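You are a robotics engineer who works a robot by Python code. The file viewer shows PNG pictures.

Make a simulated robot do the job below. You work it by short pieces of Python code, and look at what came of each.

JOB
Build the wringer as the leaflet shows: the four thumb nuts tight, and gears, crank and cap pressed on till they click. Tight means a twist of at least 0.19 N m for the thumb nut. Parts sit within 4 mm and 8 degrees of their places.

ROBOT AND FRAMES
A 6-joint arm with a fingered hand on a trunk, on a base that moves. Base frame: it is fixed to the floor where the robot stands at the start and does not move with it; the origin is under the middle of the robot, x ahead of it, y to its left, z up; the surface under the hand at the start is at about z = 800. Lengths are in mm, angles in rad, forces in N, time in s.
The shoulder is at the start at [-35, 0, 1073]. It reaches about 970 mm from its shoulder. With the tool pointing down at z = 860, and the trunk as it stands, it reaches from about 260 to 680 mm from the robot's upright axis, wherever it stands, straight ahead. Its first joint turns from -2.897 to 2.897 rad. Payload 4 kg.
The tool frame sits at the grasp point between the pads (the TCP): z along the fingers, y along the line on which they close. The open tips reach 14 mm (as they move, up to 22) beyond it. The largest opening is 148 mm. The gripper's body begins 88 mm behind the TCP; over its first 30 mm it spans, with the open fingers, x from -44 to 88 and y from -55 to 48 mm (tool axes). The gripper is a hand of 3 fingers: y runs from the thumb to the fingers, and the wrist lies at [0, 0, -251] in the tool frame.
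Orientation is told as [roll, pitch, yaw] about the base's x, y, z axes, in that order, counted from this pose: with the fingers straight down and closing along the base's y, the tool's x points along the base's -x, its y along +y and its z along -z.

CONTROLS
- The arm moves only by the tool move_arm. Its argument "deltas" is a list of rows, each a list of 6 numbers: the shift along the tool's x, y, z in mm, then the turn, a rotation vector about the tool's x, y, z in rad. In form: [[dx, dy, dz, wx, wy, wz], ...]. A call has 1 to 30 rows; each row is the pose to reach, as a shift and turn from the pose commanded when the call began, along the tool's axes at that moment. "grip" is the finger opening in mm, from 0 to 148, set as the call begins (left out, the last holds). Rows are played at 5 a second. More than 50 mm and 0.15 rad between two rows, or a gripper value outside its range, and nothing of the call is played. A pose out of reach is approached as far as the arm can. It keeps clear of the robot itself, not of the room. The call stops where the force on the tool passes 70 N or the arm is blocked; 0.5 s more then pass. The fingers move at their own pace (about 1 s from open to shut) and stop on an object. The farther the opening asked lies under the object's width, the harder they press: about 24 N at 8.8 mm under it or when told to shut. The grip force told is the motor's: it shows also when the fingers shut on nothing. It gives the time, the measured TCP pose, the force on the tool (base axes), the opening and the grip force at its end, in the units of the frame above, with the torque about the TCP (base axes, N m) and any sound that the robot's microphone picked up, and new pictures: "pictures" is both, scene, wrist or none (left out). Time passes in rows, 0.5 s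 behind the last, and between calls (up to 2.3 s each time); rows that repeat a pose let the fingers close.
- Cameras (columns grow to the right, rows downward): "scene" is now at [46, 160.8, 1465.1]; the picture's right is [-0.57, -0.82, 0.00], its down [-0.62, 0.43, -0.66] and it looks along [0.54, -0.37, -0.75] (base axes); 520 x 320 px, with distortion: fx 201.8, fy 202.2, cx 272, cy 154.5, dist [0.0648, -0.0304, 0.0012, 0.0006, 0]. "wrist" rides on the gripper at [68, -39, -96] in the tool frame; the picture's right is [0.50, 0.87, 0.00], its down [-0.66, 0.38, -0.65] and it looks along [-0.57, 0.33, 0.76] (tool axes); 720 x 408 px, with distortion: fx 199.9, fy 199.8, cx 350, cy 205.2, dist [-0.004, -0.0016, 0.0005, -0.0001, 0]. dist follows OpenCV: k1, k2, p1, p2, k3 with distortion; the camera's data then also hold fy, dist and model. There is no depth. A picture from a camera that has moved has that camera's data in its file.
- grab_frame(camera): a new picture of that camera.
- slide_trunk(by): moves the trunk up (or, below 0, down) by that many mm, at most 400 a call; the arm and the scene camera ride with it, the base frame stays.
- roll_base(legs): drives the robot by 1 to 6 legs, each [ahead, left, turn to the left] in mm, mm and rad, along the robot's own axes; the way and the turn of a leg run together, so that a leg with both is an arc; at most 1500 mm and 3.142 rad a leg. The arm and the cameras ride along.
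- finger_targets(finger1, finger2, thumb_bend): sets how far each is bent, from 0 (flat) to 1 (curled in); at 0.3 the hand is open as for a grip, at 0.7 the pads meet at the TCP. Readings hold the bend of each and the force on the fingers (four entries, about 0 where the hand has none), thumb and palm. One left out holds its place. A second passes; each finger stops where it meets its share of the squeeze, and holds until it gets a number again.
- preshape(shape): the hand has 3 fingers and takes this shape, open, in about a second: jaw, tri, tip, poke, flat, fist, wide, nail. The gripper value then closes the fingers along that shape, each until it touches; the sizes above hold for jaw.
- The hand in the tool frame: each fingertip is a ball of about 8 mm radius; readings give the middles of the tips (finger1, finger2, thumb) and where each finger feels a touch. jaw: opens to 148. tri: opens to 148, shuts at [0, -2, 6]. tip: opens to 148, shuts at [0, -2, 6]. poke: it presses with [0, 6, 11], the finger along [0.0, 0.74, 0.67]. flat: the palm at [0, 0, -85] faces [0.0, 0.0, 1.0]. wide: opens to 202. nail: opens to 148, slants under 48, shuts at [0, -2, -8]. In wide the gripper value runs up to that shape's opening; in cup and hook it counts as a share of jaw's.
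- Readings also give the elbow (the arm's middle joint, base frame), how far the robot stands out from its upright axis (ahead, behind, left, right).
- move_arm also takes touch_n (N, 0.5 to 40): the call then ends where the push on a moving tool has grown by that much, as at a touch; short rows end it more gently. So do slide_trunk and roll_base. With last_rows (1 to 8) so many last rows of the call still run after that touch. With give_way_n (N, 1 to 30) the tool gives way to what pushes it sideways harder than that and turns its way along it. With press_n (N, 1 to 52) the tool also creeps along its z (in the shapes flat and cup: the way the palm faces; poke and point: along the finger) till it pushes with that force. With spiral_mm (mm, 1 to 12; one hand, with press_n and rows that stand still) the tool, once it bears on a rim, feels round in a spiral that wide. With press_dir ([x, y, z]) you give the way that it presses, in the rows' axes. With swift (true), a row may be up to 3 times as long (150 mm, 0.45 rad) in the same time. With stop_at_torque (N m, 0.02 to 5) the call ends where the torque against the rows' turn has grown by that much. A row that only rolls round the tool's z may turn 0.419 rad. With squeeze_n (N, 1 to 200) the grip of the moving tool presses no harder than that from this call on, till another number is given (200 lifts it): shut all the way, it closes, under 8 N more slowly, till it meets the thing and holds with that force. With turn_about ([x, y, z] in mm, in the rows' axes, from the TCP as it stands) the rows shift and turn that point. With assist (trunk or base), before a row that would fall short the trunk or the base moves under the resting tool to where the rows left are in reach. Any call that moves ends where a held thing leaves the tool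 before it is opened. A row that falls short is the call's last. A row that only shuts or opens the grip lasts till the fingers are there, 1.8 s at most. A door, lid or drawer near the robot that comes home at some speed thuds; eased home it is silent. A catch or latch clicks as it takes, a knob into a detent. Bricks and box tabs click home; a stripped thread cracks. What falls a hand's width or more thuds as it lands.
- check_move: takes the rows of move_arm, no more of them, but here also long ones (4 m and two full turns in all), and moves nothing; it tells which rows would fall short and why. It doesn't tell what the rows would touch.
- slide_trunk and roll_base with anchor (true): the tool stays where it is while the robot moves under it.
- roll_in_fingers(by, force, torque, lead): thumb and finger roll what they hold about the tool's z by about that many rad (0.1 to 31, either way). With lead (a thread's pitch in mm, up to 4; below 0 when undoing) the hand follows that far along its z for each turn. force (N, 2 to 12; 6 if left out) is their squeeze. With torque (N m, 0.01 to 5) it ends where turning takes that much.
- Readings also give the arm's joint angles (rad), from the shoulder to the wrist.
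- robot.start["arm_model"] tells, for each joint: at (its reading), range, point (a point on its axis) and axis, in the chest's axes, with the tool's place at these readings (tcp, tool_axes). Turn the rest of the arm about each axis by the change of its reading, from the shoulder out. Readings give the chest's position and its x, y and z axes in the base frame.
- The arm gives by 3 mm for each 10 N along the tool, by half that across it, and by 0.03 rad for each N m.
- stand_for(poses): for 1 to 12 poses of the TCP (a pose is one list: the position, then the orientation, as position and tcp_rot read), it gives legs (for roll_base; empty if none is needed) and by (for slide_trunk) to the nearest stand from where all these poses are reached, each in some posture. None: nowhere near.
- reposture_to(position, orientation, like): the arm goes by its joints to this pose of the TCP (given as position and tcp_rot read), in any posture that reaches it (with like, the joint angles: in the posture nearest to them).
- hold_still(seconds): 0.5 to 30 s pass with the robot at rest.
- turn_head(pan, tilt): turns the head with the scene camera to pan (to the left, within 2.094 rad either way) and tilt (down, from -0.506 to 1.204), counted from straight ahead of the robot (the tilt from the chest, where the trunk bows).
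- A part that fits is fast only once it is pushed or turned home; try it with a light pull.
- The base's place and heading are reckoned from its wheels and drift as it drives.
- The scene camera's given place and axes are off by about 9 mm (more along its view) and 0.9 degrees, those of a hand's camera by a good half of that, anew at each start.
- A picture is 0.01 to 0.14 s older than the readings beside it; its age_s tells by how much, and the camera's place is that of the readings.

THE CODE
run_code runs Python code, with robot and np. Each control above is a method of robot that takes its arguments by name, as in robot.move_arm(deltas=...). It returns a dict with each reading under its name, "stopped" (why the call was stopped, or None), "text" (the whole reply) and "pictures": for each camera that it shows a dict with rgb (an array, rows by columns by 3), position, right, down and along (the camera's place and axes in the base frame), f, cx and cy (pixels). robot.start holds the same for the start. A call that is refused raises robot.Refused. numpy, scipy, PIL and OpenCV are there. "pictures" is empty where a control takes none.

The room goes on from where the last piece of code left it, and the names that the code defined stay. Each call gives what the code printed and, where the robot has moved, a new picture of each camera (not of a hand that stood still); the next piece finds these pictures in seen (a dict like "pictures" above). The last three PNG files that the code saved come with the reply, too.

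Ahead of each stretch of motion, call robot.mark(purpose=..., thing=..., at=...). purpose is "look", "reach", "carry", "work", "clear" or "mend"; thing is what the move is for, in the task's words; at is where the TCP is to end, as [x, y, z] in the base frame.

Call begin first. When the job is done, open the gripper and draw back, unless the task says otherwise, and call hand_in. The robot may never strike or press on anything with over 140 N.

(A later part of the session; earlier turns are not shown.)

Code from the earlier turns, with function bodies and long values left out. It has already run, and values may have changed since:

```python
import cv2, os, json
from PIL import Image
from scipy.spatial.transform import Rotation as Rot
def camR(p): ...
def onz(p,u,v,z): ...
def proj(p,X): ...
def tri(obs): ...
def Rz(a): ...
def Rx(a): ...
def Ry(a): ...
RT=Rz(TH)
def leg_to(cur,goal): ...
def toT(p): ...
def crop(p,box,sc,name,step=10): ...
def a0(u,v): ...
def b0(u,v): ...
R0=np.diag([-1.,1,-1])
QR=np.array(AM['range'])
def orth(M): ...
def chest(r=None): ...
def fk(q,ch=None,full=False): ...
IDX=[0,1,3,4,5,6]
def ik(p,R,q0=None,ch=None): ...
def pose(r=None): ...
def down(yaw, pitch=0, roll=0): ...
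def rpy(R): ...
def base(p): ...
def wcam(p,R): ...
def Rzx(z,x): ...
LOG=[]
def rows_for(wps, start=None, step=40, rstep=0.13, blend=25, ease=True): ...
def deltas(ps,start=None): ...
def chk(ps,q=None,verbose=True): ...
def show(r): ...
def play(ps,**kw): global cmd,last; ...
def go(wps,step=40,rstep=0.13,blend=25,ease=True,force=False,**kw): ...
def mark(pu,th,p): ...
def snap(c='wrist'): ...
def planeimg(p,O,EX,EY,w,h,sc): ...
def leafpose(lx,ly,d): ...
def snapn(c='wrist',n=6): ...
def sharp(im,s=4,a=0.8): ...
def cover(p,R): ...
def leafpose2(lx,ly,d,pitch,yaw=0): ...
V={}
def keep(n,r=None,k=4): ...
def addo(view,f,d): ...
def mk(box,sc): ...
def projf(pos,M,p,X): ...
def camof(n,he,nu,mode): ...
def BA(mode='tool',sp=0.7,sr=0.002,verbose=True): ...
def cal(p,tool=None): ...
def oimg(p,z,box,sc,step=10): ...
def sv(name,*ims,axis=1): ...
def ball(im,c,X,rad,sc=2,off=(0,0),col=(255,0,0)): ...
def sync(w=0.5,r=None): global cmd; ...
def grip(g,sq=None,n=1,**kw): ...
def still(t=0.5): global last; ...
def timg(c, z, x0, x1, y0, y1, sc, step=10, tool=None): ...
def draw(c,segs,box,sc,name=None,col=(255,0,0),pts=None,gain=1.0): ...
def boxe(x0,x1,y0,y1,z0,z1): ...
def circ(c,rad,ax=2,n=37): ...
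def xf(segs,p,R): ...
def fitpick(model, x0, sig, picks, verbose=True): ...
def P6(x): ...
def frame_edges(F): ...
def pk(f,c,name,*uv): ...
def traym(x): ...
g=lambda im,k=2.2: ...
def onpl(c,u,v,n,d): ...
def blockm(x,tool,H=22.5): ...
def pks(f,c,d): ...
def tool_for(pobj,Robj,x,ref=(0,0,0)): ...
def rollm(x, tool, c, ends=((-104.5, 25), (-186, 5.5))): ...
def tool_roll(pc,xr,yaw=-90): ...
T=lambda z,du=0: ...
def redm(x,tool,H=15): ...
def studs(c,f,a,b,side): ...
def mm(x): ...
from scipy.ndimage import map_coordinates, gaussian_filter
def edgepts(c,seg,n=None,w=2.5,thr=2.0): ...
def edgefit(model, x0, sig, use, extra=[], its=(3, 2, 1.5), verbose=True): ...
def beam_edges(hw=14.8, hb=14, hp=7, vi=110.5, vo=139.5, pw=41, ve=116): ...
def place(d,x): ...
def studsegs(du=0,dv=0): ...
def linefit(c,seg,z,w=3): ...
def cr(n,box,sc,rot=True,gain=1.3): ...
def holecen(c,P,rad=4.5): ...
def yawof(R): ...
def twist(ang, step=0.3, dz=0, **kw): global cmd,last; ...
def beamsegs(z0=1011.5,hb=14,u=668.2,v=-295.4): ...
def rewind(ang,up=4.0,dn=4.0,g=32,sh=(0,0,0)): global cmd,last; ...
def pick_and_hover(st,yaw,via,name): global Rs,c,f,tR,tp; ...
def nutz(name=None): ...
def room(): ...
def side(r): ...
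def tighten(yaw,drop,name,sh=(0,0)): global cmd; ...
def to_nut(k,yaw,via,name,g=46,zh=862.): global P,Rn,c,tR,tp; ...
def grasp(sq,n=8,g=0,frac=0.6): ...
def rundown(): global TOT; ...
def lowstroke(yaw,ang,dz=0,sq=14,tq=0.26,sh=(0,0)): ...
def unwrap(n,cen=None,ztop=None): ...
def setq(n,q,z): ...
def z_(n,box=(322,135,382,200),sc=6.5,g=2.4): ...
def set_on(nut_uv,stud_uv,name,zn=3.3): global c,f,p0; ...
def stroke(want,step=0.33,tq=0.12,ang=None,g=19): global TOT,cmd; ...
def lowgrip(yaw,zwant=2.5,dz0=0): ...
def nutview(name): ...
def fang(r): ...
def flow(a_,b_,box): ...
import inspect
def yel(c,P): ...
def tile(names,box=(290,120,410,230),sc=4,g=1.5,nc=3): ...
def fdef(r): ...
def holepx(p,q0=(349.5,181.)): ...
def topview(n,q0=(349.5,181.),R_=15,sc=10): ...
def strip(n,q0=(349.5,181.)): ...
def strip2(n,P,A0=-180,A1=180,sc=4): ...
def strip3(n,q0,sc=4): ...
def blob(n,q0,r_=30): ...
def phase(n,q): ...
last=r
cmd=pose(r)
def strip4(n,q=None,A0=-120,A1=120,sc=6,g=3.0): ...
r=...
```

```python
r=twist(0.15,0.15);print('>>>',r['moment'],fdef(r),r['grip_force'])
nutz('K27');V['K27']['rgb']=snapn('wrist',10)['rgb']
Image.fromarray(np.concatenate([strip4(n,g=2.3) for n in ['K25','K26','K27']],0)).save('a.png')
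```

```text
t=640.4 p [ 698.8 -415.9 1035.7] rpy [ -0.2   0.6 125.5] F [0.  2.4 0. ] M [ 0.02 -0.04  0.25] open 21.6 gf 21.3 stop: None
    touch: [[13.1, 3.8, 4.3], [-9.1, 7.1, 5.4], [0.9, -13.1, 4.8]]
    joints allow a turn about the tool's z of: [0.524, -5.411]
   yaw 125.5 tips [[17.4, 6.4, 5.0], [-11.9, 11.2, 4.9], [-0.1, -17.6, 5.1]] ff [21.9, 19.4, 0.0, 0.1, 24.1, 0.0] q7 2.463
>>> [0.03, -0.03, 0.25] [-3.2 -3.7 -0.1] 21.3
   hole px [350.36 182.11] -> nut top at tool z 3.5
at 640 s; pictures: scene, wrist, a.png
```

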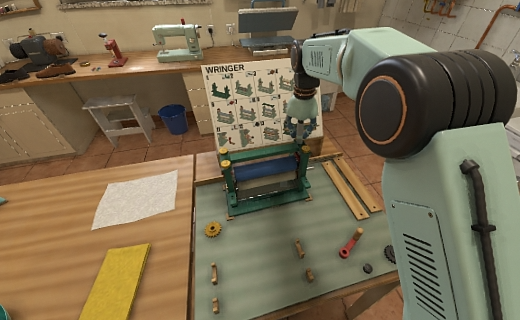

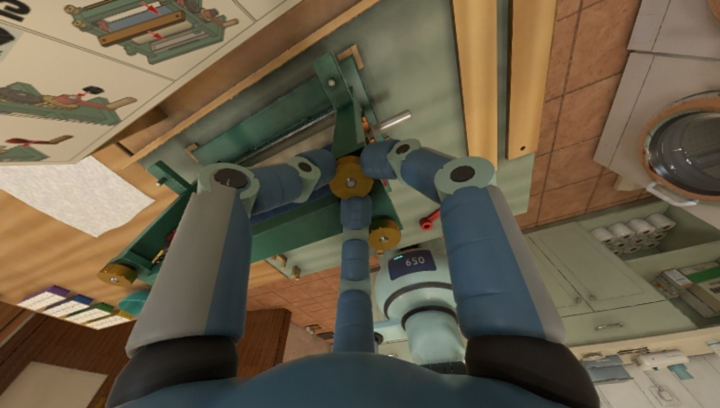

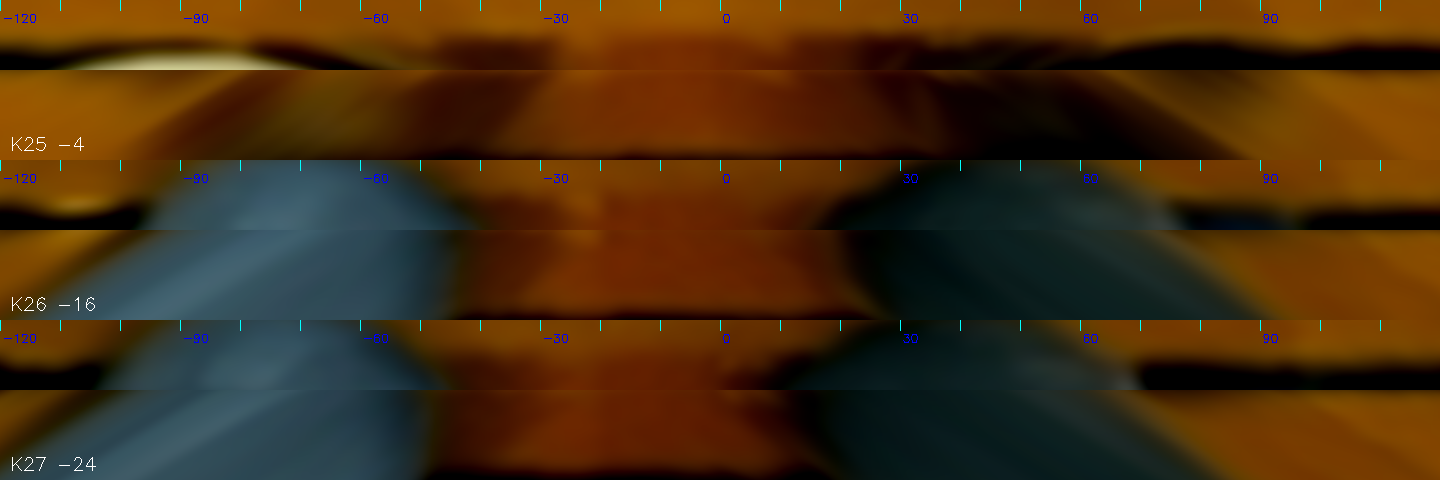

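```python
r=twist(0.05,0.05);print('>>>',r['moment'],fdef(r),r['grip_force'])
mark('clear','thumb nut',cmd[0]+[0,0,25])
pc,Rc=cmd
r=play([cmd,cmd,(pc+[0,0,4],Rc),(pc+[0,0,14],Rc),(pc+[0,0,28],Rc)],grip=44);print(r['fingertips'])
keep('K28',k=16)
q=holepx(V['K28'],proj(cal(V['K28']),(699,-416.5,1033.7))[0]);print(q)
Image.fromarray(np.concatenate([strip4('K25',g=2.3),strip4('K28',q,g=2.3)],0)).save('a.png')
```

```text
t=641.1 p [ 699.  -416.  1035.7] rpy [ -0.2   0.5 122.9] F [-1.6  3.   0.9] M [0.02 0.01 0.28] open 21.4 gf 22.2 stop: None
    touch: [[11.9, 5.1, 5.1], [-9.3, 8.0, 4.8], [1.0, -13.4, 5.2]]
    joints allow a turn about the tool's z of: [0.349, -5.411]
   yaw 122.9 tips [[17.4, 6.4, 5.0], [-12.6, 11.7, 5.1], [-0.1, -17.6, 5.1]] ff [21.4, 21.4, 0.0, 0.1, 23.3, 0.0] q7 2.51
>>> [0.02, 0.02, 0.28] [-3.2 -3.8 -0.1] 22.2
t=643.3 p [ 699.  -416.1 1066.8] rpy [ -0.3   0.5 122.4] F [-0.7  0.4 -0.8] M [0.   0.01 0.01] open 44.7 gf 0.1 stop: None
    joints allow a turn about the tool's z of: [0.349, -5.411]
[[27.0, 15.8, 5.7], [-26.5, 15.3, 5.2], [0.6, -30.0, 6.0]]
K28 cam in tool [ 69.3 -38.3 -94.5] tips [[27.0, 15.8, 5.7], [-26.5, 15.3, 5.2], [0.6, -30.0, 6.0]] [0.58, 0.58, 0.58]
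[348.751 160.404]
at 643 s; pictures: scene, wrist, a.png
```

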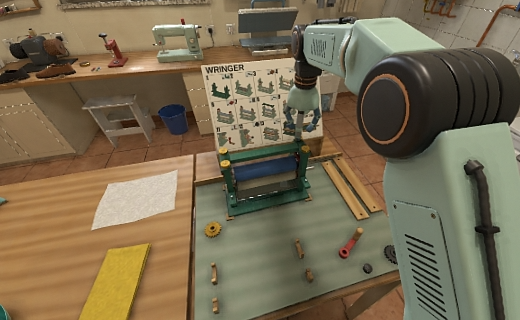

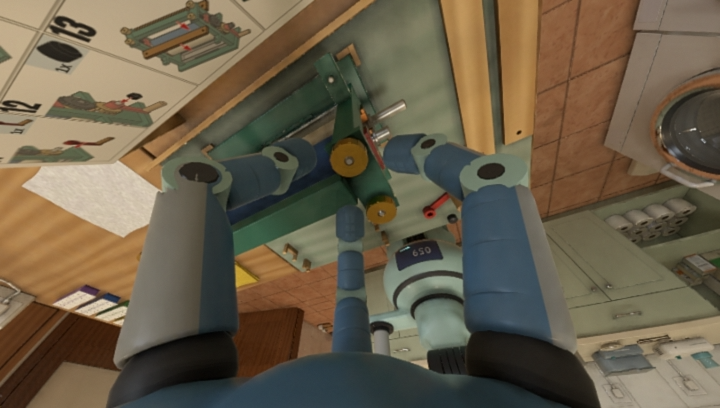

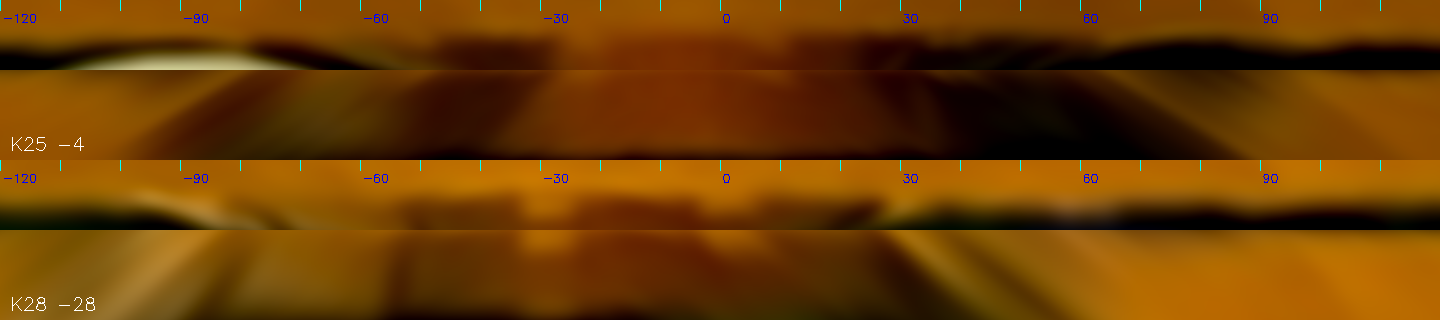

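```python
def near(P,rad,k=6,dmax=400):
    o=[]
    for n in V:
        if 'tool' not in V[n]: continue
        c=cal(V[n]);Xc=(np.array(P,float)-c['position'])@camR(c)
        if Xc[2]<30: continue
        q=proj(c,P)[0];d=np.linalg.norm(Xc)
        if 20<q[0]<700 and 15<q[1]<350 and d<dmax: o.append((d,n,q))
    return sorted(o,key=lambda t:t[0])[:k]
def sheet(L,rad,size=300,nc=5,g=1.3):
    ims=[]
    for d,n,q in L:
        h=int(rad*200/d*1.25);im=cv2.getRectSubPix(V[n]['rgb'],(2*h,2*h),(float(q[0]),float(q[1])))
        im=cv2.resize(np.clip(im*g,0,255).astype(np.uint8),(size,size),interpolation=cv2.INTER_CUBIC).copy();cv2.putText(im,'%s %.0f'%(n,d),(4,18),0,.6,(255,255,0),2);ims.append(im)
    while len(ims)%nc: ims.append(ims[0]*0)
    return np.concatenate([np.concatenate(ims[i:i+nc],1) for i in range(0,len(ims),nc)],0)
Image.fromarray(sheet(near((351,-607.5,820),35,10),38,g=1.8)).save('a.png')
Image.fromarray(sheet(near((503.6,-164.9,820),35,5)+near((566,-88,820),35,10),38)).save('b.png')
```

```text
at 643 s; pictures: a.png, b.png
```

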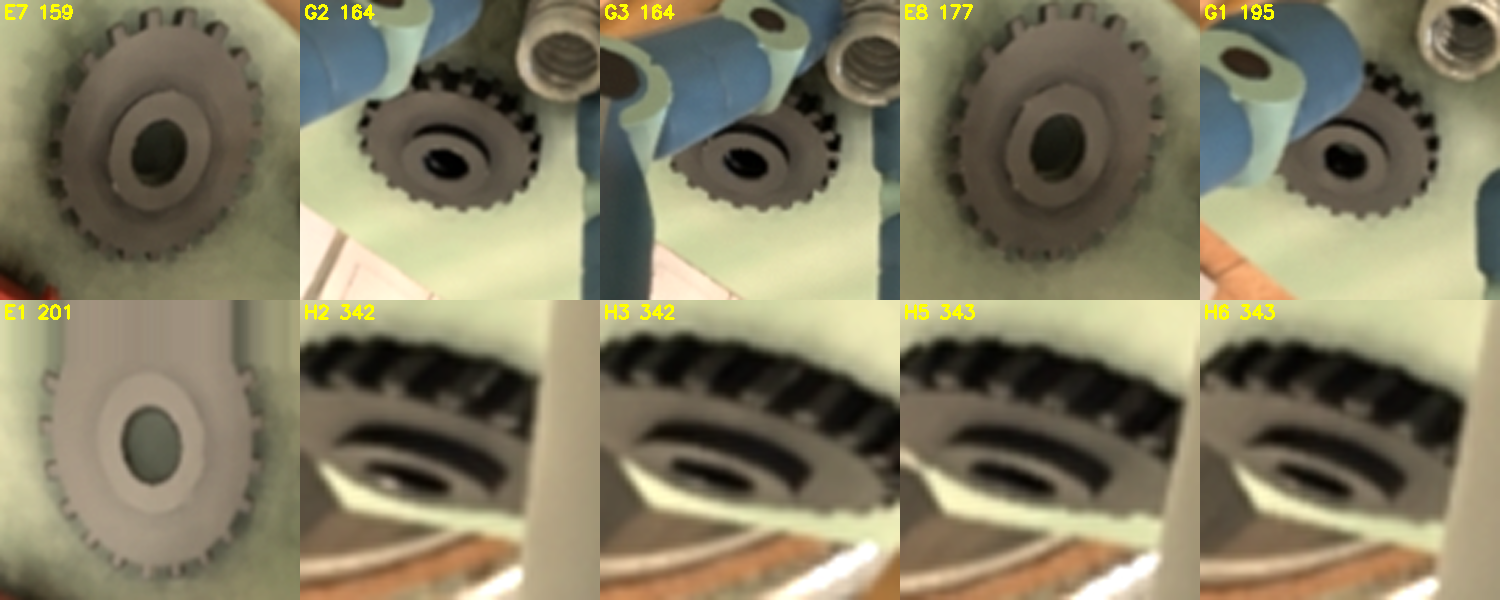

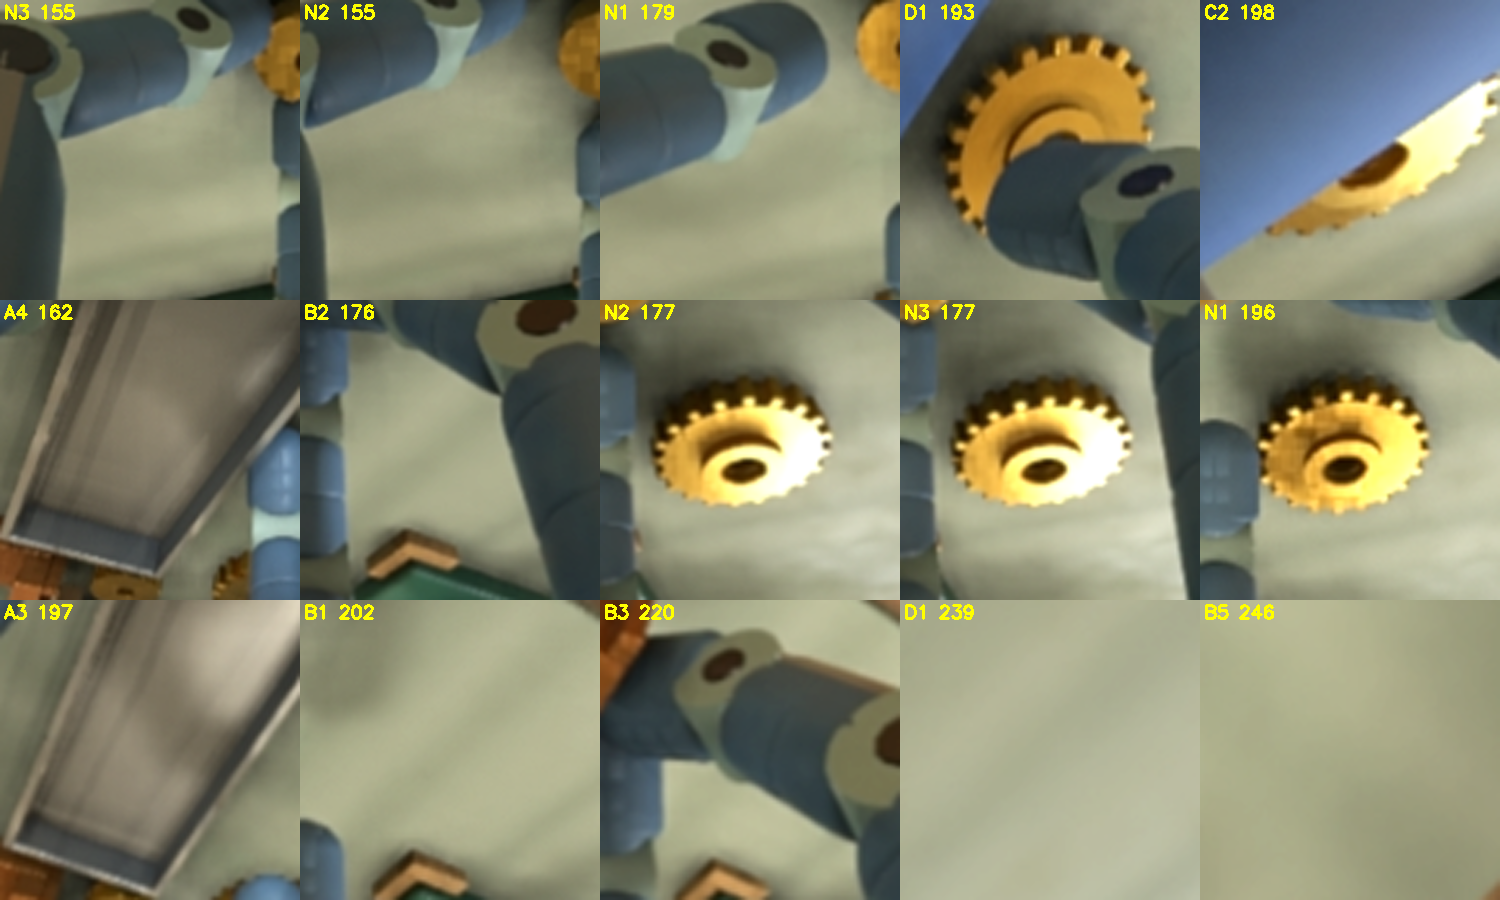

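```python
def gearm(x):
    u,v,zd,zh,rr,rh,rb,rt=x
    return {'root':circ((u,v,zd),rr),'hub':circ((u,v,zh),rh),'hubb':circ((u,v,zd),rh),'bore':circ((u,v,zh),rb),'tip':circ((u,v,zd),rt),'tipb':circ((u,v,812.3),rt)}
def gdraw(n,x,rad=38,size=480,g=1.6,c=None):
    c=c or cal(V[n]);P=np.array([x[0],x[1],820]);q=proj(c,P)[0];d=np.linalg.norm(P-c['position']);h=int(rad*200/d*1.25)
    bx=(int(q[0])-h,max(int(q[1])-h,0),int(q[0])+h,max(int(q[1])-h,0)+2*h);sc=size//(2*h)
    im=draw(c,list(gearm(x).values()),bx,sc,gain=g);o=np.zeros((size,size,3),np.uint8);o[:im.shape[0],:im.shape[1]]=im;return o
xb=[351,-607.5,821,824.5,24.5,12,6.4,27]
xy=[566,-88,821,824.5,24.5,12,6.4,27]
cs={n:cal(V[n]) for n in('E7','E8','G2','E1','N1','N2','H2')}
xb=edgefit(gearm,xb,[2,2,2,2,1,1,1,1],[(cs[n],k) for n in('E7','E8','G2','E1') for k in('hub','bore')],its=(2,1.5))
xy=edgefit(gearm,xy,[3,3,2,2,1,1,1,1],[(cs[n],k) for n in('N1','N2') for k in('bore',)],its=(2,1.5))
sv('a.png',gdraw('E7',xb),gdraw('G2',xb),gdraw('H2',xb,rad=60))
sv('b.png',gdraw('N1',xy,g=1),gdraw('N2',xy,g=1))
```

```text
x [ 350.4  -606.99  821.    827.16   24.5    11.88    6.6    27.  ] 
sd [0.04 0.04 2.   0.1  1.   0.04 0.04 1.  ]
{'hub': (145, -0.0, 0.54), 'bore': (143, -0.03, 0.57)}
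x [565.57 -87.48 821.   824.59  24.5   12.     7.11  27.  ] 
sd [1.01 0.13 2.   0.82 1.   1.   0.   1.  ]
{'bore': (47, 0.16, 0.54)}
at 643 s; pictures: a.png, b.png
```

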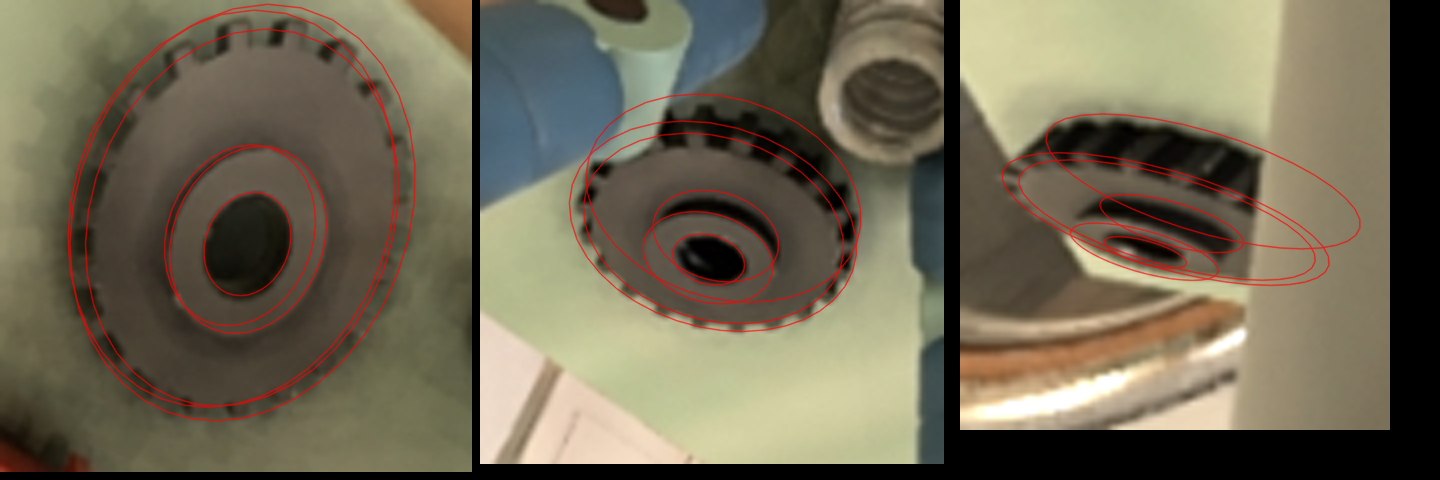

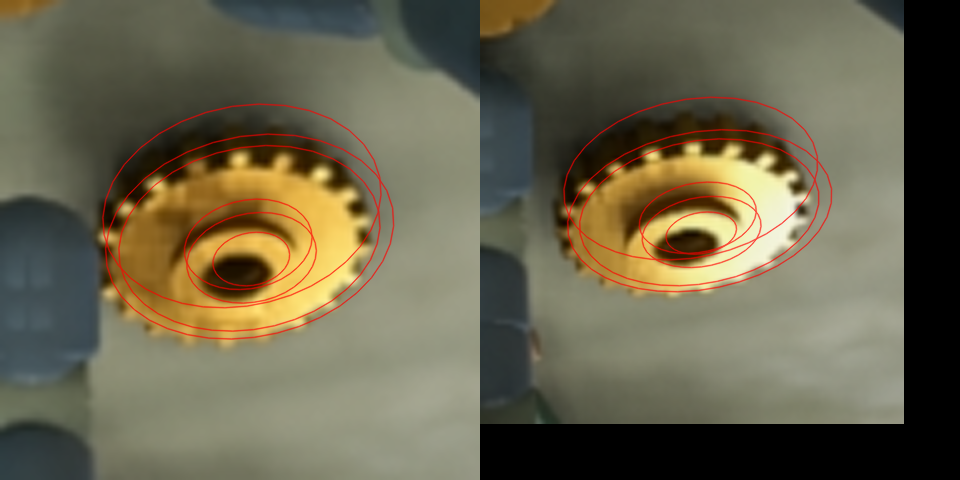

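```python
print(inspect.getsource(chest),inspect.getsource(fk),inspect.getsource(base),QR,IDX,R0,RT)
def side(roll,a=1.1,pitch=0):
    # tool z along +v (turned by a); roll=0: thumb up (tool -y up)
    R_=np.array([[1,0,0],[0,0,1],[0,-1,0]],float)  # columns: x=+u, y=-z, z=+v
    return Rz(np.radians(a))@Rx(np.radians(pitch))@R_@Rz(np.radians(roll))
print(side(0),np.linalg.det(side(0)))
def p6(p,R): return [float(x) for x in np.r_[base(p),Rot.from_matrix(RT@R@R0.T).as_euler('xyz')]]
print(p6(*pose()),last['position'],last['tcp_rot'])
for nm,p in (('up pre',(670,-480,947)),('up home',(670,-436,947)),('lo pre',(670,-505,896.5)),('cap pre',(670,-520,896.5))):
    for ro in (0,120,-120):
        best=None
        for q0 in ([-.3,.8,0,.9,1.5,1.8,0],[-.3,.8,0,.9,-1.5,1.8,0],[-.3,.8,0,.9,1.5,-1.8,0],[-.3,.8,0,.9,-1.5,-1.8,0]):
            q,e=ik(np.array(p,float),side(ro),q0)
            if e<3: print(nm,ro,q.round(2),round(e,1))
```

```text
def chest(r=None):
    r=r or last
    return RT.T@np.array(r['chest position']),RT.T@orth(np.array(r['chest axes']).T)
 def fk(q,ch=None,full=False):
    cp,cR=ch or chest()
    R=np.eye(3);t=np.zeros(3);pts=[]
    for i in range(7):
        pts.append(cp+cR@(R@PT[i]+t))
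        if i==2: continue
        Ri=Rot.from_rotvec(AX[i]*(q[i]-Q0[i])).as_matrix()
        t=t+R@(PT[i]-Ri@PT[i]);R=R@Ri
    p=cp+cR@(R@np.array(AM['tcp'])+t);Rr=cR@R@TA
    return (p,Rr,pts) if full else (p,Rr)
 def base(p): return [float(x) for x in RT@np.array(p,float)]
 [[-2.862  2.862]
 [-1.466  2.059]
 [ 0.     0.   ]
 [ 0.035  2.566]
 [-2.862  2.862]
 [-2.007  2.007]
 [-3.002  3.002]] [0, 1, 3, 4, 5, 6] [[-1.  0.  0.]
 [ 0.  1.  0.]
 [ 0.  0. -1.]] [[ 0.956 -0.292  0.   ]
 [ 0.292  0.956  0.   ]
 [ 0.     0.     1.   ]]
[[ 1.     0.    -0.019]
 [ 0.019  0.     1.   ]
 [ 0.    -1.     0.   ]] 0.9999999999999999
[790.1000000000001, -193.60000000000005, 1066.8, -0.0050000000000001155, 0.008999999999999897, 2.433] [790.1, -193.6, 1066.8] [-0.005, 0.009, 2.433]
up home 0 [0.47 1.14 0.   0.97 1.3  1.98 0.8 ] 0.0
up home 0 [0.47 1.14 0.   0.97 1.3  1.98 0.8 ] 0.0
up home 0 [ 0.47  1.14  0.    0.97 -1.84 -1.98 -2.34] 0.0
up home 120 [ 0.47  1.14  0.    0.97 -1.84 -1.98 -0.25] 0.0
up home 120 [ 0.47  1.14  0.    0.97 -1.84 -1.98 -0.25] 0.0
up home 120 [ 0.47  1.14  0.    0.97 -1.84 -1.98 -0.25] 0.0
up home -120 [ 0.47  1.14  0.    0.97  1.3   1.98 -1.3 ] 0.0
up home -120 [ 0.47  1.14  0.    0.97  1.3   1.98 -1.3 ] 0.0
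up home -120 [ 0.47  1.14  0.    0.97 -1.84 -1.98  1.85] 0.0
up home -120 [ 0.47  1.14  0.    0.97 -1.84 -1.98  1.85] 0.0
at 643 s; pictures: none, as the robot has not moved
```

```python
PS={'bpick':((353,-607,828),down(0)),'uppre':((670,-480,947),side(0)),'uphome':((670,-432,947),side(0)),'ypick':((564,-88,828),down(0)),'yabove':((564,-88,900),down(0)),
'lopre':((670,-505,896.5),side(0)),'lohome':((670,-432,896.5),side(0)),'crank':((393,-462,828),down(0)),'cap':((338,-509,828),down(0)),'cappre':((670,-525,896.5),side(0)),'b2':((628,-647,828),down(0)),'bback':((737,-293,1070),down(0))}
try:
    o=robot.stand_for(poses=[p6(np.array(p,float),R) for p,R in PS.values()]);print(o)
except Exception as e: print(e)
cp,cR=chest();print(cp,RT.T@np.r_[last['robot x, y, heading'][:2],0],np.degrees(last['robot x, y, heading'][2]))
for du,dv in ((0,-80),(0,-120),(0,-160),(-30,-120),(-30,-160),(20,-160),(0,-200)):
    ch=(cp+[du,dv,0],cR);o=[]
    for n,(p,R) in PS.items():
        q,e=ik(np.array(p,float),R,[0,.5,0,1.5,0,1.2,0] if R[2,2]<-.5 else [.3,1,0,1,1.3,1.8,.8],ch)
        o.append('%s e%.0f q4 %.2f q6 %.2f'%(n,e,q[3],q[5]))
    print((du,dv),' | '.join(o))
```

```text
{'stopped': None, 'text': 'legs: None\nby: None', 'legs': None, 'by': None, 'pictures': {}}
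[  59.612 -382.022 1078.5  ] [ 123.302 -385.076    0.   ] 16.78766339733312
(0, -80) bpick e0 q4 2.50 q6 0.26 | uppre e0 q4 1.08 q6 1.93 | uphome e0 q4 1.19 q6 1.86 | ypick e0 q4 1.38 q6 0.87 | yabove e0 q4 1.35 q6 1.00 | lopre e0 q4 0.92 q6 1.95 | lohome e0 q4 1.12 q6 1.85 | crank e0 q4 2.49 q6 0.25 | cap e20 q4 2.57 q6 0.25 | cappre e0 q4 0.85 q6 1.99 | b2 e0 q4 1.54 q6 0.78 | bback e0 q4 0.55 q6 1.64
(0, -120) bpick e0 q4 2.55 q6 0.23 | uppre e0 q4 1.18 q6 1.87 | uphome e0 q4 1.27 q6 1.80 | ypick e0 q4 1.24 q6 0.94 | yabove e0 q4 1.21 q6 1.06 | lopre e0 q4 1.04 q6 1.89 | lohome e0 q4 1.20 q6 1.79 | crank e0 q4 2.48 q6 0.26 | cap e23 q4 2.57 q6 0.26 | cappre e0 q4 0.99 q6 1.92 | b2 e0 q4 1.59 q6 0.75 | bback e0 q4 0.21 q6 1.81
(0, -160) bpick e5 q4 2.57 q6 0.22 | uppre e0 q4 1.25 q6 1.82 | uphome e0 q4 1.32 q6 1.75 | ypick e0 q4 1.08 q6 1.02 | yabove e0 q4 1.05 q6 1.15 | lopre e0 q4 1.14 q6 1.84 | lohome e0 q4 1.26 q6 1.74 | crank e0 q4 2.46 q6 0.28 | cap e21 q4 2.57 q6 0.25 | cappre e0 q4 1.09 q6 1.86 | b2 e0 q4 1.63 q6 0.73 | bback e10 q4 0.21 q6 1.79
(-30, -120) bpick e0 q4 2.46 q6 0.27 | uppre e0 q4 1.00 q6 1.88 | uphome e0 q4 1.10 q6 1.81 | ypick e0 q4 1.10 q6 1.01 | yabove e0 q4 1.08 q6 1.13 | lopre e0 q4 0.84 q6 1.91 | lohome e0 q4 1.02 q6 1.80 | crank e0 q4 2.39 q6 0.31 | cap e0 q4 2.56 q6 0.21 | cappre e0 q4 0.76 q6 1.94 | b2 e0 q4 1.46 q6 0.82 | bback e21 q4 0.21 q6 1.76
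(-30, -160) bpick e0 q4 2.50 q6 0.25 | uppre e0 q4 1.08 q6 1.82 | uphome e0 q4 1.16 q6 1.76 | ypick e0 q4 0.92 q6 1.10 | yabove e0 q4 0.88 q6 1.23 | lopre e0 q4 0.95 q6 1.85 | lohome e0 q4 1.09 q6 1.75 | crank e0 q4 2.37 q6 0.33 | cap e0 q4 2.56 q6 0.21 | cappre e0 q4 0.90 q6 1.88 | b2 e0 q4 1.50 q6 0.80 | bback e31 q4 0.21 q6 1.73
(20, -160) bpick e20 q4 2.57 q6 0.25 | uppre e0 q4 1.35 q6 1.81 | uphome e0 q4 1.42 q6 1.75 | ypick e0 q4 1.17 q6 0.98 | yabove e0 q4 1.14 q6 1.10 | lopre e0 q4 1.24 q6 1.83 | lohome e0 q4 1.35 q6 1.74 | crank e0 q4 2.52 q6 0.24 | cap e36 q4 2.57 q6 0.29 | cappre e0 q4 1.20 q6 1.85 | b2 e0 q4 1.71 q6 0.68 | bback e0 q4 0.44 q6 1.69
(0, -200) bpick e10 q4 2.57 q6 0.23 | uppre e0 q4 1.31 q6 1.76 | uphome e0 q4 1.36 q6 1.70 | ypick e0 q4 0.87 q6 1.13 | yabove e0 q4 0.83 q6 1.25 | lopre e0 q4 1.21 q6 1.78 | lohome e0 q4 1.30 q6 1.70 | crank e0 q4 2.42 q6 0.30 | cap e15 q4 2.57 q6 0.24 | cappre e0 q4 1.18 q6 1.81 | b2 e0 q4 1.66 q6 0.71 | bback e21 q4 0.21 q6 1.76
at 643 s; pictures: scene, wrist
```

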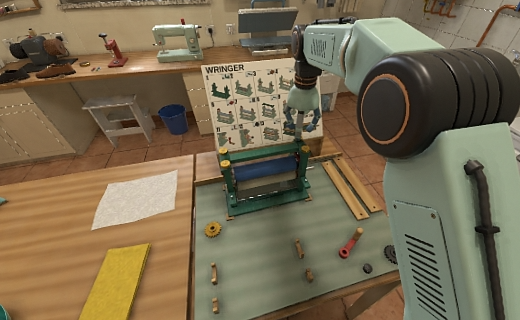

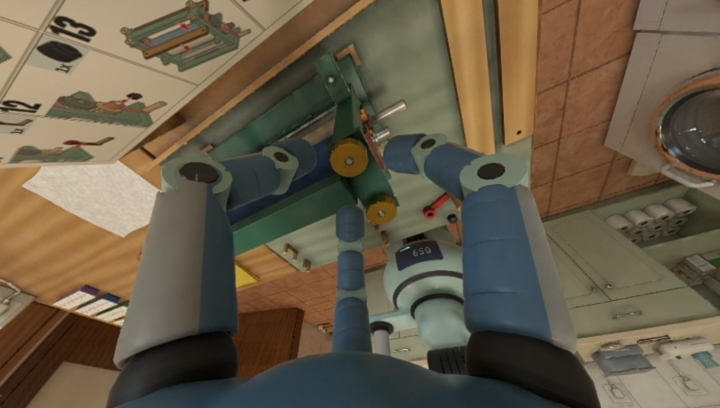

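```python
def sf(keys):
    o=robot.stand_for(poses=[p6(np.array(PS[k][0],float),PS[k][1]) for k in keys]);print(keys,'->',o['text'].replace('\n','; '))
    if o['legs']:
        h=np.radians(16.79-17);x=np.array([123.3,-385.1])
        for a_,l_,t_ in o['legs']:
            hm=h+t_/2;x=x+np.array([a_*np.cos(hm)-l_*np.sin(hm),a_*np.sin(hm)+l_*np.cos(hm)]);h+=t_
        print('   stand',x.round(0),np.degrees(h).round(1))
sf(['uppre','uphome','ypick','yabove','lopre','lohome','crank','cap','cappre'])
sf(['uppre','uphome','ypick','yabove','lopre','lohome','crank','cappre'])
sf(['uppre','uphome','ypick','yabove','lopre','lohome'])
sf(['cap','cappre','lohome','crank'])
sf(['bpick'])
sf(['cap'])
bx=(-700,900,-1700,200)
a=oimg(cal(V['K17']),0,bx,.4,100);b=oimg(cal(V['K28']),0,bx,.4,100);sv('a.png',a,b)
```

```text
['uppre', 'uphome', 'ypick', 'yabove', 'lopre', 'lohome', 'crank', 'cap', 'cappre'] -> legs: None; by: None
['uppre', 'uphome', 'ypick', 'yabove', 'lopre', 'lohome', 'crank', 'cappre'] -> legs: None; by: None
['uppre', 'uphome', 'ypick', 'yabove', 'lopre', 'lohome'] -> legs: [[-75.0, -75.0, 0.0], [0.0, 0.0, 1.571]]; by: -100.0
   stand [  48. -460.] 89.8
['cap', 'cappre', 'lohome', 'crank'] -> legs: [[150.0, -600.0, 0.0]]; by: 0.0
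   stand [ 271. -986.] -0.2
['bpick'] -> legs: []; by: 0.0
['cap'] -> legs: []; by: 0.0
at 643 s; pictures: scene, wrist, a.png
```

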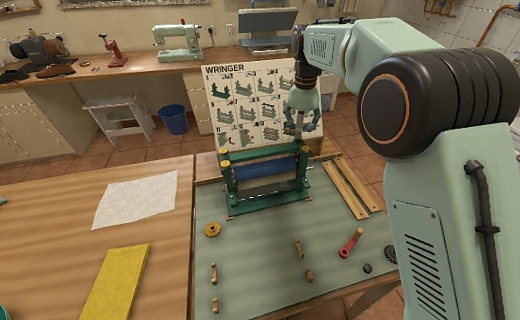

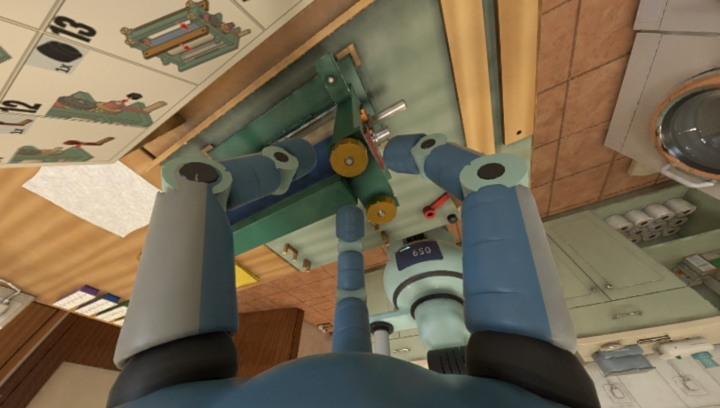

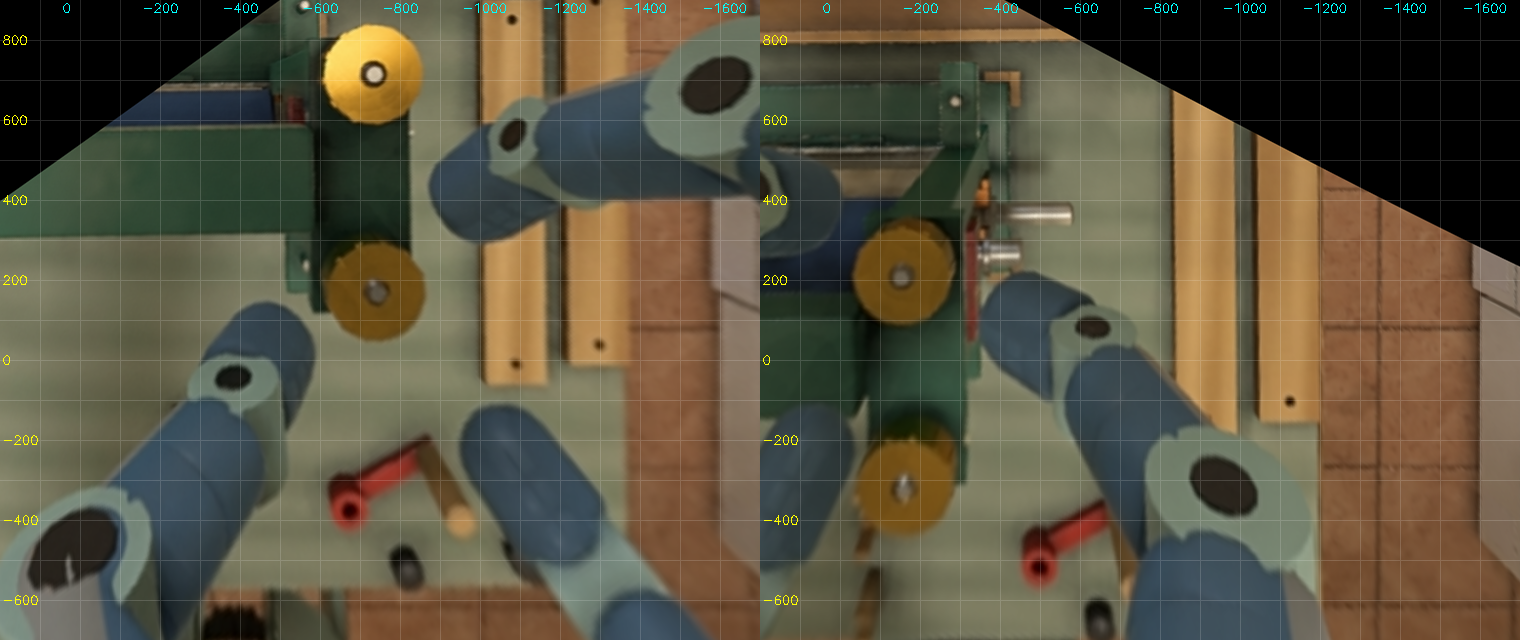

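```python
def cm(wps,sh=(0,0,0),full=False):
    ps=[(np.array(p,float)-np.array(sh,float),R) for p,R in wps]
    try:
        o=robot.check_move(deltas=deltas(ps));return o['text'].replace('\n','; ')
    except Exception as e: return 'ERR '+str(e)
print('yaw now',yawof(cmd[1]),last['joint angles'])
for sh in ((0,-150,0),(-45,-150,0),(-45,-220,0),(0,-220,0)):
    print(sh)
    # from the present pose (yaw -237) to down(-150), then to the level pose
    for ro in (0,120):
        print('  roll',ro,cm([((600,-600,1000),down(-170)),((620,-600,960),down(-90)),((670,-525,947),side(ro)),((670,-432,947),side(ro)),((670,-525,896.5),side(ro)),((670,-432,896.5),side(ro))],sh))
    print('  ypick',cm([((564,-88,950),down(-150)),((564,-88,828),down(-150))],sh))
    for n in('crank','cap','bpick'):
        print('  ',n,cm([((500,-500,1000),down(-150)),(np.array(PS[n][0])+[0,0,80],down(-60)),(PS[n][0],down(-60))],sh))
```

```text
yaw now 122.45778464004017 [0.052, 0.501, 0.0, 1.086, 0.003, 1.377, 2.519]
(0, -150, 0)
  roll 0 every row is in reach; fingertips at the last pose, as now bent (base frame): [[747.0, -60.0, 882.0], [697.0, -77.0, 882.0], [722.0, -69.0, 927.0]]
  roll 120 would fall short: row 3, 4, 5, 6 (row 3: joint 5 at its end (1 is at the shoulder); short by 50.0 mm and 2.042 rad; another posture of the arm reaches the last pose; with assist the robot looks for a place from which the rows are in reach); fingertips at the last pose, as now bent (base frame): [[696.0, -77.0, 881.0], [722.0, -69.0, 927.0], [746.0, -61.0, 882.0]]
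  ypick every row is in reach; fingertips at the last pose, as now bent (base frame): [[551.0, 234.0, 823.0], [515.0, 195.0, 823.0], [500.0, 245.0, 823.0]]
   crank every row is in reach; fingertips at the last pose, as now bent (base frame): [[458.0, -154.0, 822.0], [497.0, -190.0, 822.0], [447.0, -205.0, 822.0]]
   cap would fall short: row 2, 3 (row 2: joint 3 at its end (1 is at the shoulder); short by 15.0 mm and 0.122 rad; the last pose is in reach with the trunk moved by -150.0 mm; with assist the robot looks for a place from which the rows are in reach); fingertips at the last pose, as now bent (base frame): [[419.0, -215.0, 822.0], [458.0, -251.0, 821.0], [408.0, -266.0, 821.0]]
   bpick would fall short: row 3 (row 3: joint 3 at its end (1 is at the shoulder); short by 30.0 mm and 0.0 rad; the last pose is in reach with the trunk moved by -50.0 mm; with assist the robot looks for a place from which the rows are in reach); fingertips at the last pose, as now bent (base frame): [[462.0, -304.0, 821.0], [500.0, -341.0, 821.0], [451.0, -356.0, 821.0]]
(-45, -150, 0)
  roll 0 every row is in reach; fingertips at the last pose, as now bent (base frame): [[790.0, -47.0, 882.0], [740.0, -64.0, 882.0], [765.0, -56.0, 927.0]]
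  roll 120 would fall short: row 3, 4, 5, 6 (row 3: joint 5 at its end (1 is at the shoulder); short by 60.0 mm and 2.461 rad; another posture of the arm reaches the last pose; with assist the robot looks for a place from which the rows are in reach); fingertips at the last pose, as now bent (base frame): [[740.0, -64.0, 881.0], [765.0, -56.0, 927.0], [789.0, -48.0, 882.0]]
  ypick every row is in reach; fingertips at the last pose, as now bent (base frame): [[595.0, 247.0, 823.0], [558.0, 208.0, 823.0], [543.0, 258.0, 823.0]]
   crank every row is in reach; fingertips at the last pose, as now bent (base frame): [[501.0, -141.0, 822.0], [540.0, -177.0, 822.0], [490.0, -192.0, 822.0]]
   cap every row is in reach; fingertips at the last pose, as now bent (base frame): [[462.0, -202.0, 822.0], [501.0, -238.0, 822.0], [451.0, -253.0, 822.0]]
   bpick every row is in reach; fingertips at the last pose, as now bent (base frame): [[505.0, -291.0, 821.0], [544.0, -328.0, 821.0], [494.0, -343.0, 821.0]]
(-45, -220, 0)
  roll 0 every row is in reach; fingertips at the last pose, as now bent (base frame): [[770.0, 20.0, 882.0], [720.0, 3.0, 882.0], [744.0, 11.0, 927.0]]
  roll 120 would fall short: row 3, 4, 5, 6 (row 3: joint 5 at its end (1 is at the shoulder); short by 59.0 mm and 2.426 rad; another posture of the arm reaches the last pose; with assist the robot looks for a place from which the rows are in reach); fingertips at the last pose, as now bent (base frame): [[719.0, 3.0, 881.0], [744.0, 11.0, 927.0], [769.0, 19.0, 882.0]]
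  ypick would fall short: row 1, 2 (row 1: the arm is stretched; short by 35.0 mm and 0.087 rad; the last pose is in reach with the trunk moved by 50.0 mm; with assist the robot looks for a place from which the rows are in reach); fingertips at the last pose, as now bent (base frame): [[574.0, 314.0, 824.0], [538.0, 275.0, 824.0], [523.0, 325.0, 824.0]]
   crank every row is in reach; fingertips at the last pose, as now bent (base frame): [[481.0, -74.0, 822.0], [519.0, -110.0, 822.0], [469.0, -125.0, 822.0]]
   cap every row is in reach; fingertips at the last pose, as now bent (base frame): [[442.0, -135.0, 822.0], [480.0, -171.0, 822.0], [431.0, -186.0, 822.0]]
   bpick every row is in reach; fingertips at the last pose, as now bent (base frame): [[484.0, -224.0, 822.0], [523.0, -261.0, 822.0], [473.0, -276.0, 821.0]]
(0, -220, 0)
  roll 0 every row is in reach; fingertips at the last pose, as now bent (base frame): [[727.0, 7.0, 882.0], [677.0, -10.0, 882.0], [701.0, -2.0, 927.0]]
  roll 120 would fall short: row 3, 4 (row 3: joint 5 at its end (1 is at the shoulder); short by 47.0 mm and 1.885 rad; another posture of the arm reaches the last pose; with assist the robot looks for a place from which the rows are in reach); fingertips at the last pose, as now bent (base frame): [[676.0, -10.0, 881.0], [701.0, -2.0, 927.0], [726.0, 6.0, 882.0]]
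  ypick every row is in reach; fingertips at the last pose, as now bent (base frame): [[531.0, 301.0, 824.0], [495.0, 262.0, 823.0], [480.0, 312.0, 824.0]]
   crank every row is in reach; fingertips at the last pose, as now bent (base frame): [[437.0, -87.0, 822.0], [476.0, -123.0, 822.0], [426.0, -138.0, 822.0]]
   cap would fall short: row 3 (row 3: joint 3 at its end (1 is at the shoulder); short by 71.0 mm and 0.0 rad; the last pose is in reach with the trunk moved by -100.0 mm; with assist the robot looks for a place from which the rows are in reach); fingertips at the last pose, as now bent (base frame): [[399.0, -148.0, 822.0], [437.0, -184.0, 822.0], [387.0, -199.0, 822.0]]
   bpick would fall short: row 3 (row 3: joint 3 at its end (1 is at the shoulder); short by 80.0 mm and 0.0 rad; the last pose is in reach with the trunk moved by -100.0 mm; with assist the robot looks for a place from which the rows are in reach); fingertips at the last pose, as now bent (base frame): [[441.0, -237.0, 822.0], [480.0, -274.0, 821.0], [430.0, -289.0, 821.0]]
at 643 s; pictures: scene, wrist
```

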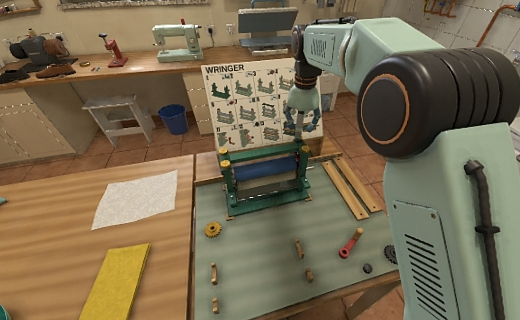

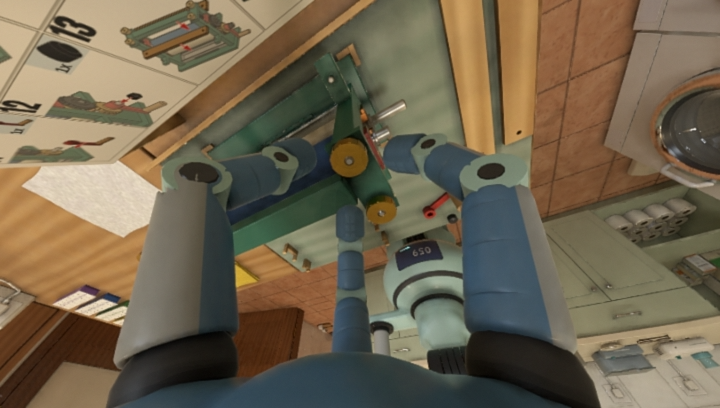

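```python
L=near((0,-780,0),0,40,3000);print([(n,round(d),q.round(0)) for d,n,q in L][:12])
bx=(-600,500,-1400,-200)
ims=[]
for n in ('G1','G2','N20','N30','N40','F1','E7','B7'):
    im=oimg(cal(V[n]),0,bx,.3,200);cv2.putText(im,n,(150,40),0,.7,(255,255,255),2);ims.append(im)
Image.fromarray(np.concatenate([np.concatenate(ims[:4],1),np.concatenate(ims[4:],1)],0)).save('a.png')
```

```text
[('H2', 1144, array([190.,  88.])), ('H3', 1144, array([190.,  88.])), ('H6', 1146, array([205.,  92.])), ('H5', 1147, array([188.,  87.])), ('H7', 1148, array([210.,  94.])), ('H8', 1150, array([227.,  99.])), ('C2', 1174, array([221., 136.])), ('H9', 1178, array([230.,  97.])), ('H4', 1180, array([196.,  86.])), ('H1', 1181, array([197.,  86.])), ('C1', 1218, array([227., 131.])), ('C3', 1230, array([226., 129.]))]
at 643 s; pictures: a.png
```

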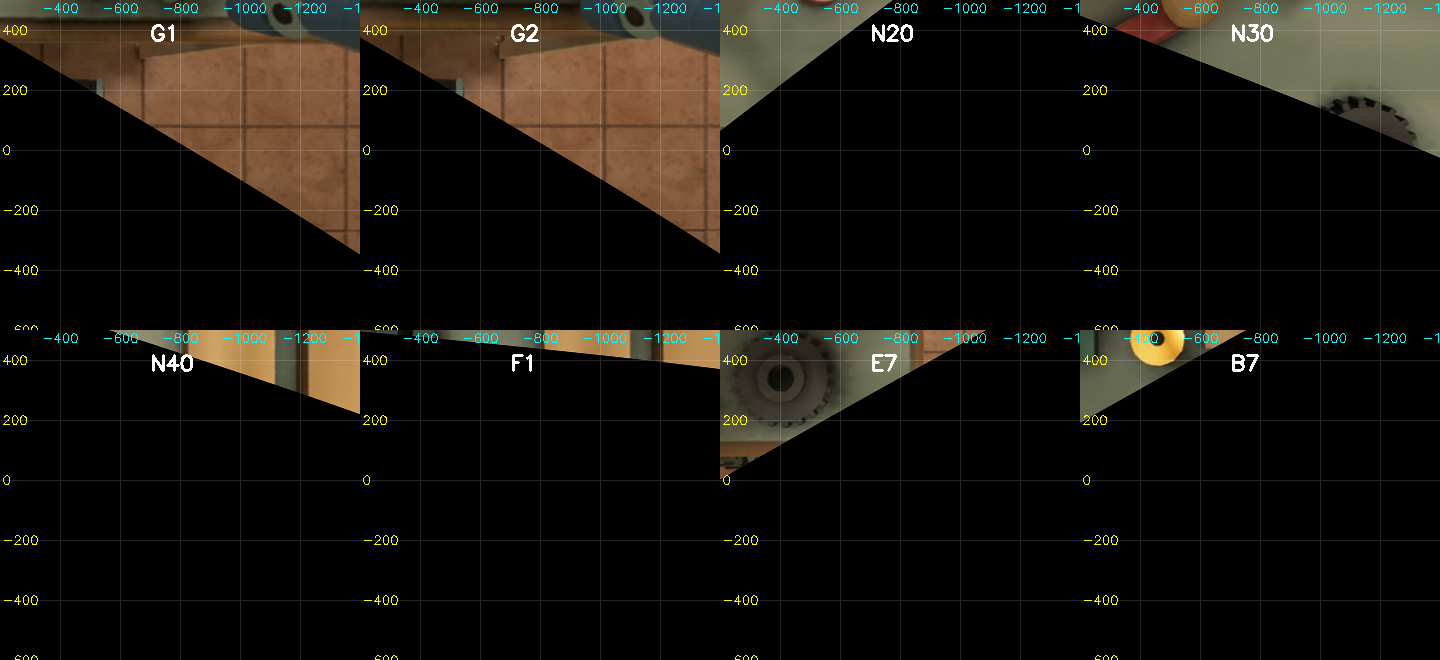

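```python
def circv(c,r,n=25):
    A=np.linspace(0,2*np.pi,n);return np.c_[c[0]+r*np.cos(A),np.full(n,c[1]),c[2]+r*np.sin(A)]
def sil(c,P0,P1,r):
    d=np.array(P1,float)-P0;d/=np.linalg.norm(d);w=np.array(c['position'])-P0;w-=d*(w@d);L=np.linalg.norm(w);w/=L;s=np.cross(d,w);k=r/L
    return [np.array([P0+r*(k*w+sg*np.sqrt(1-k*k)*s),P1+r*(k*w+sg*np.sqrt(1-k*k)*s)]) for sg in(-1,1)]
def FX(F,P):  # local (x along u, y along v from the right cheek's middle, z absolute) -> T
    return np.array(P,float)@Rz(np.radians(F[2])).T+[F[0],F[1],0]
SH=dict(zl=896.5,zu=947.,yl=-61.1,yu=-31.7,xl=0.,xu=0.)
def rsegs(F,c,SH=SH):
    s=[circ(FX(F,(sg*29.2,0,1033.7)),r) for sg in(-1,1) for r in(3.3,13)]
    for x,z,y in((SH['xl'],SH['zl'],SH['yl']),(SH['xu'],SH['zu'],SH['yu'])):
        s+=[FX(F,circv((x,y,z),6))]+sil(c,FX(F,(x,-18,z)),FX(F,(x,y,z)),6)
    s+=[circ(FX(F,(sg*66.4,y,923)),2.5) for sg in(-1,1) for y in(0,250)]
    return s
F0=np.array([669.8,-416.5,1.1])
ims=[]
for n,bx in (('K25',(310,50,430,210)),('K28',(310,50,430,230)),('K18',(310,50,430,210))):
    c=cal(V[n]);im=draw(c,rsegs(F0,c),(310,50,430,230),4,gain=1.3);ims.append(im)
sv('a.png',*ims)
crop(V['K28'],(350,85,420,150),14,'b.png',5);crop(V['K25'],(350,110,420,175),14,'c.png',5)
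```

```text
at 643 s; pictures: a.png, b.png, c.png
```

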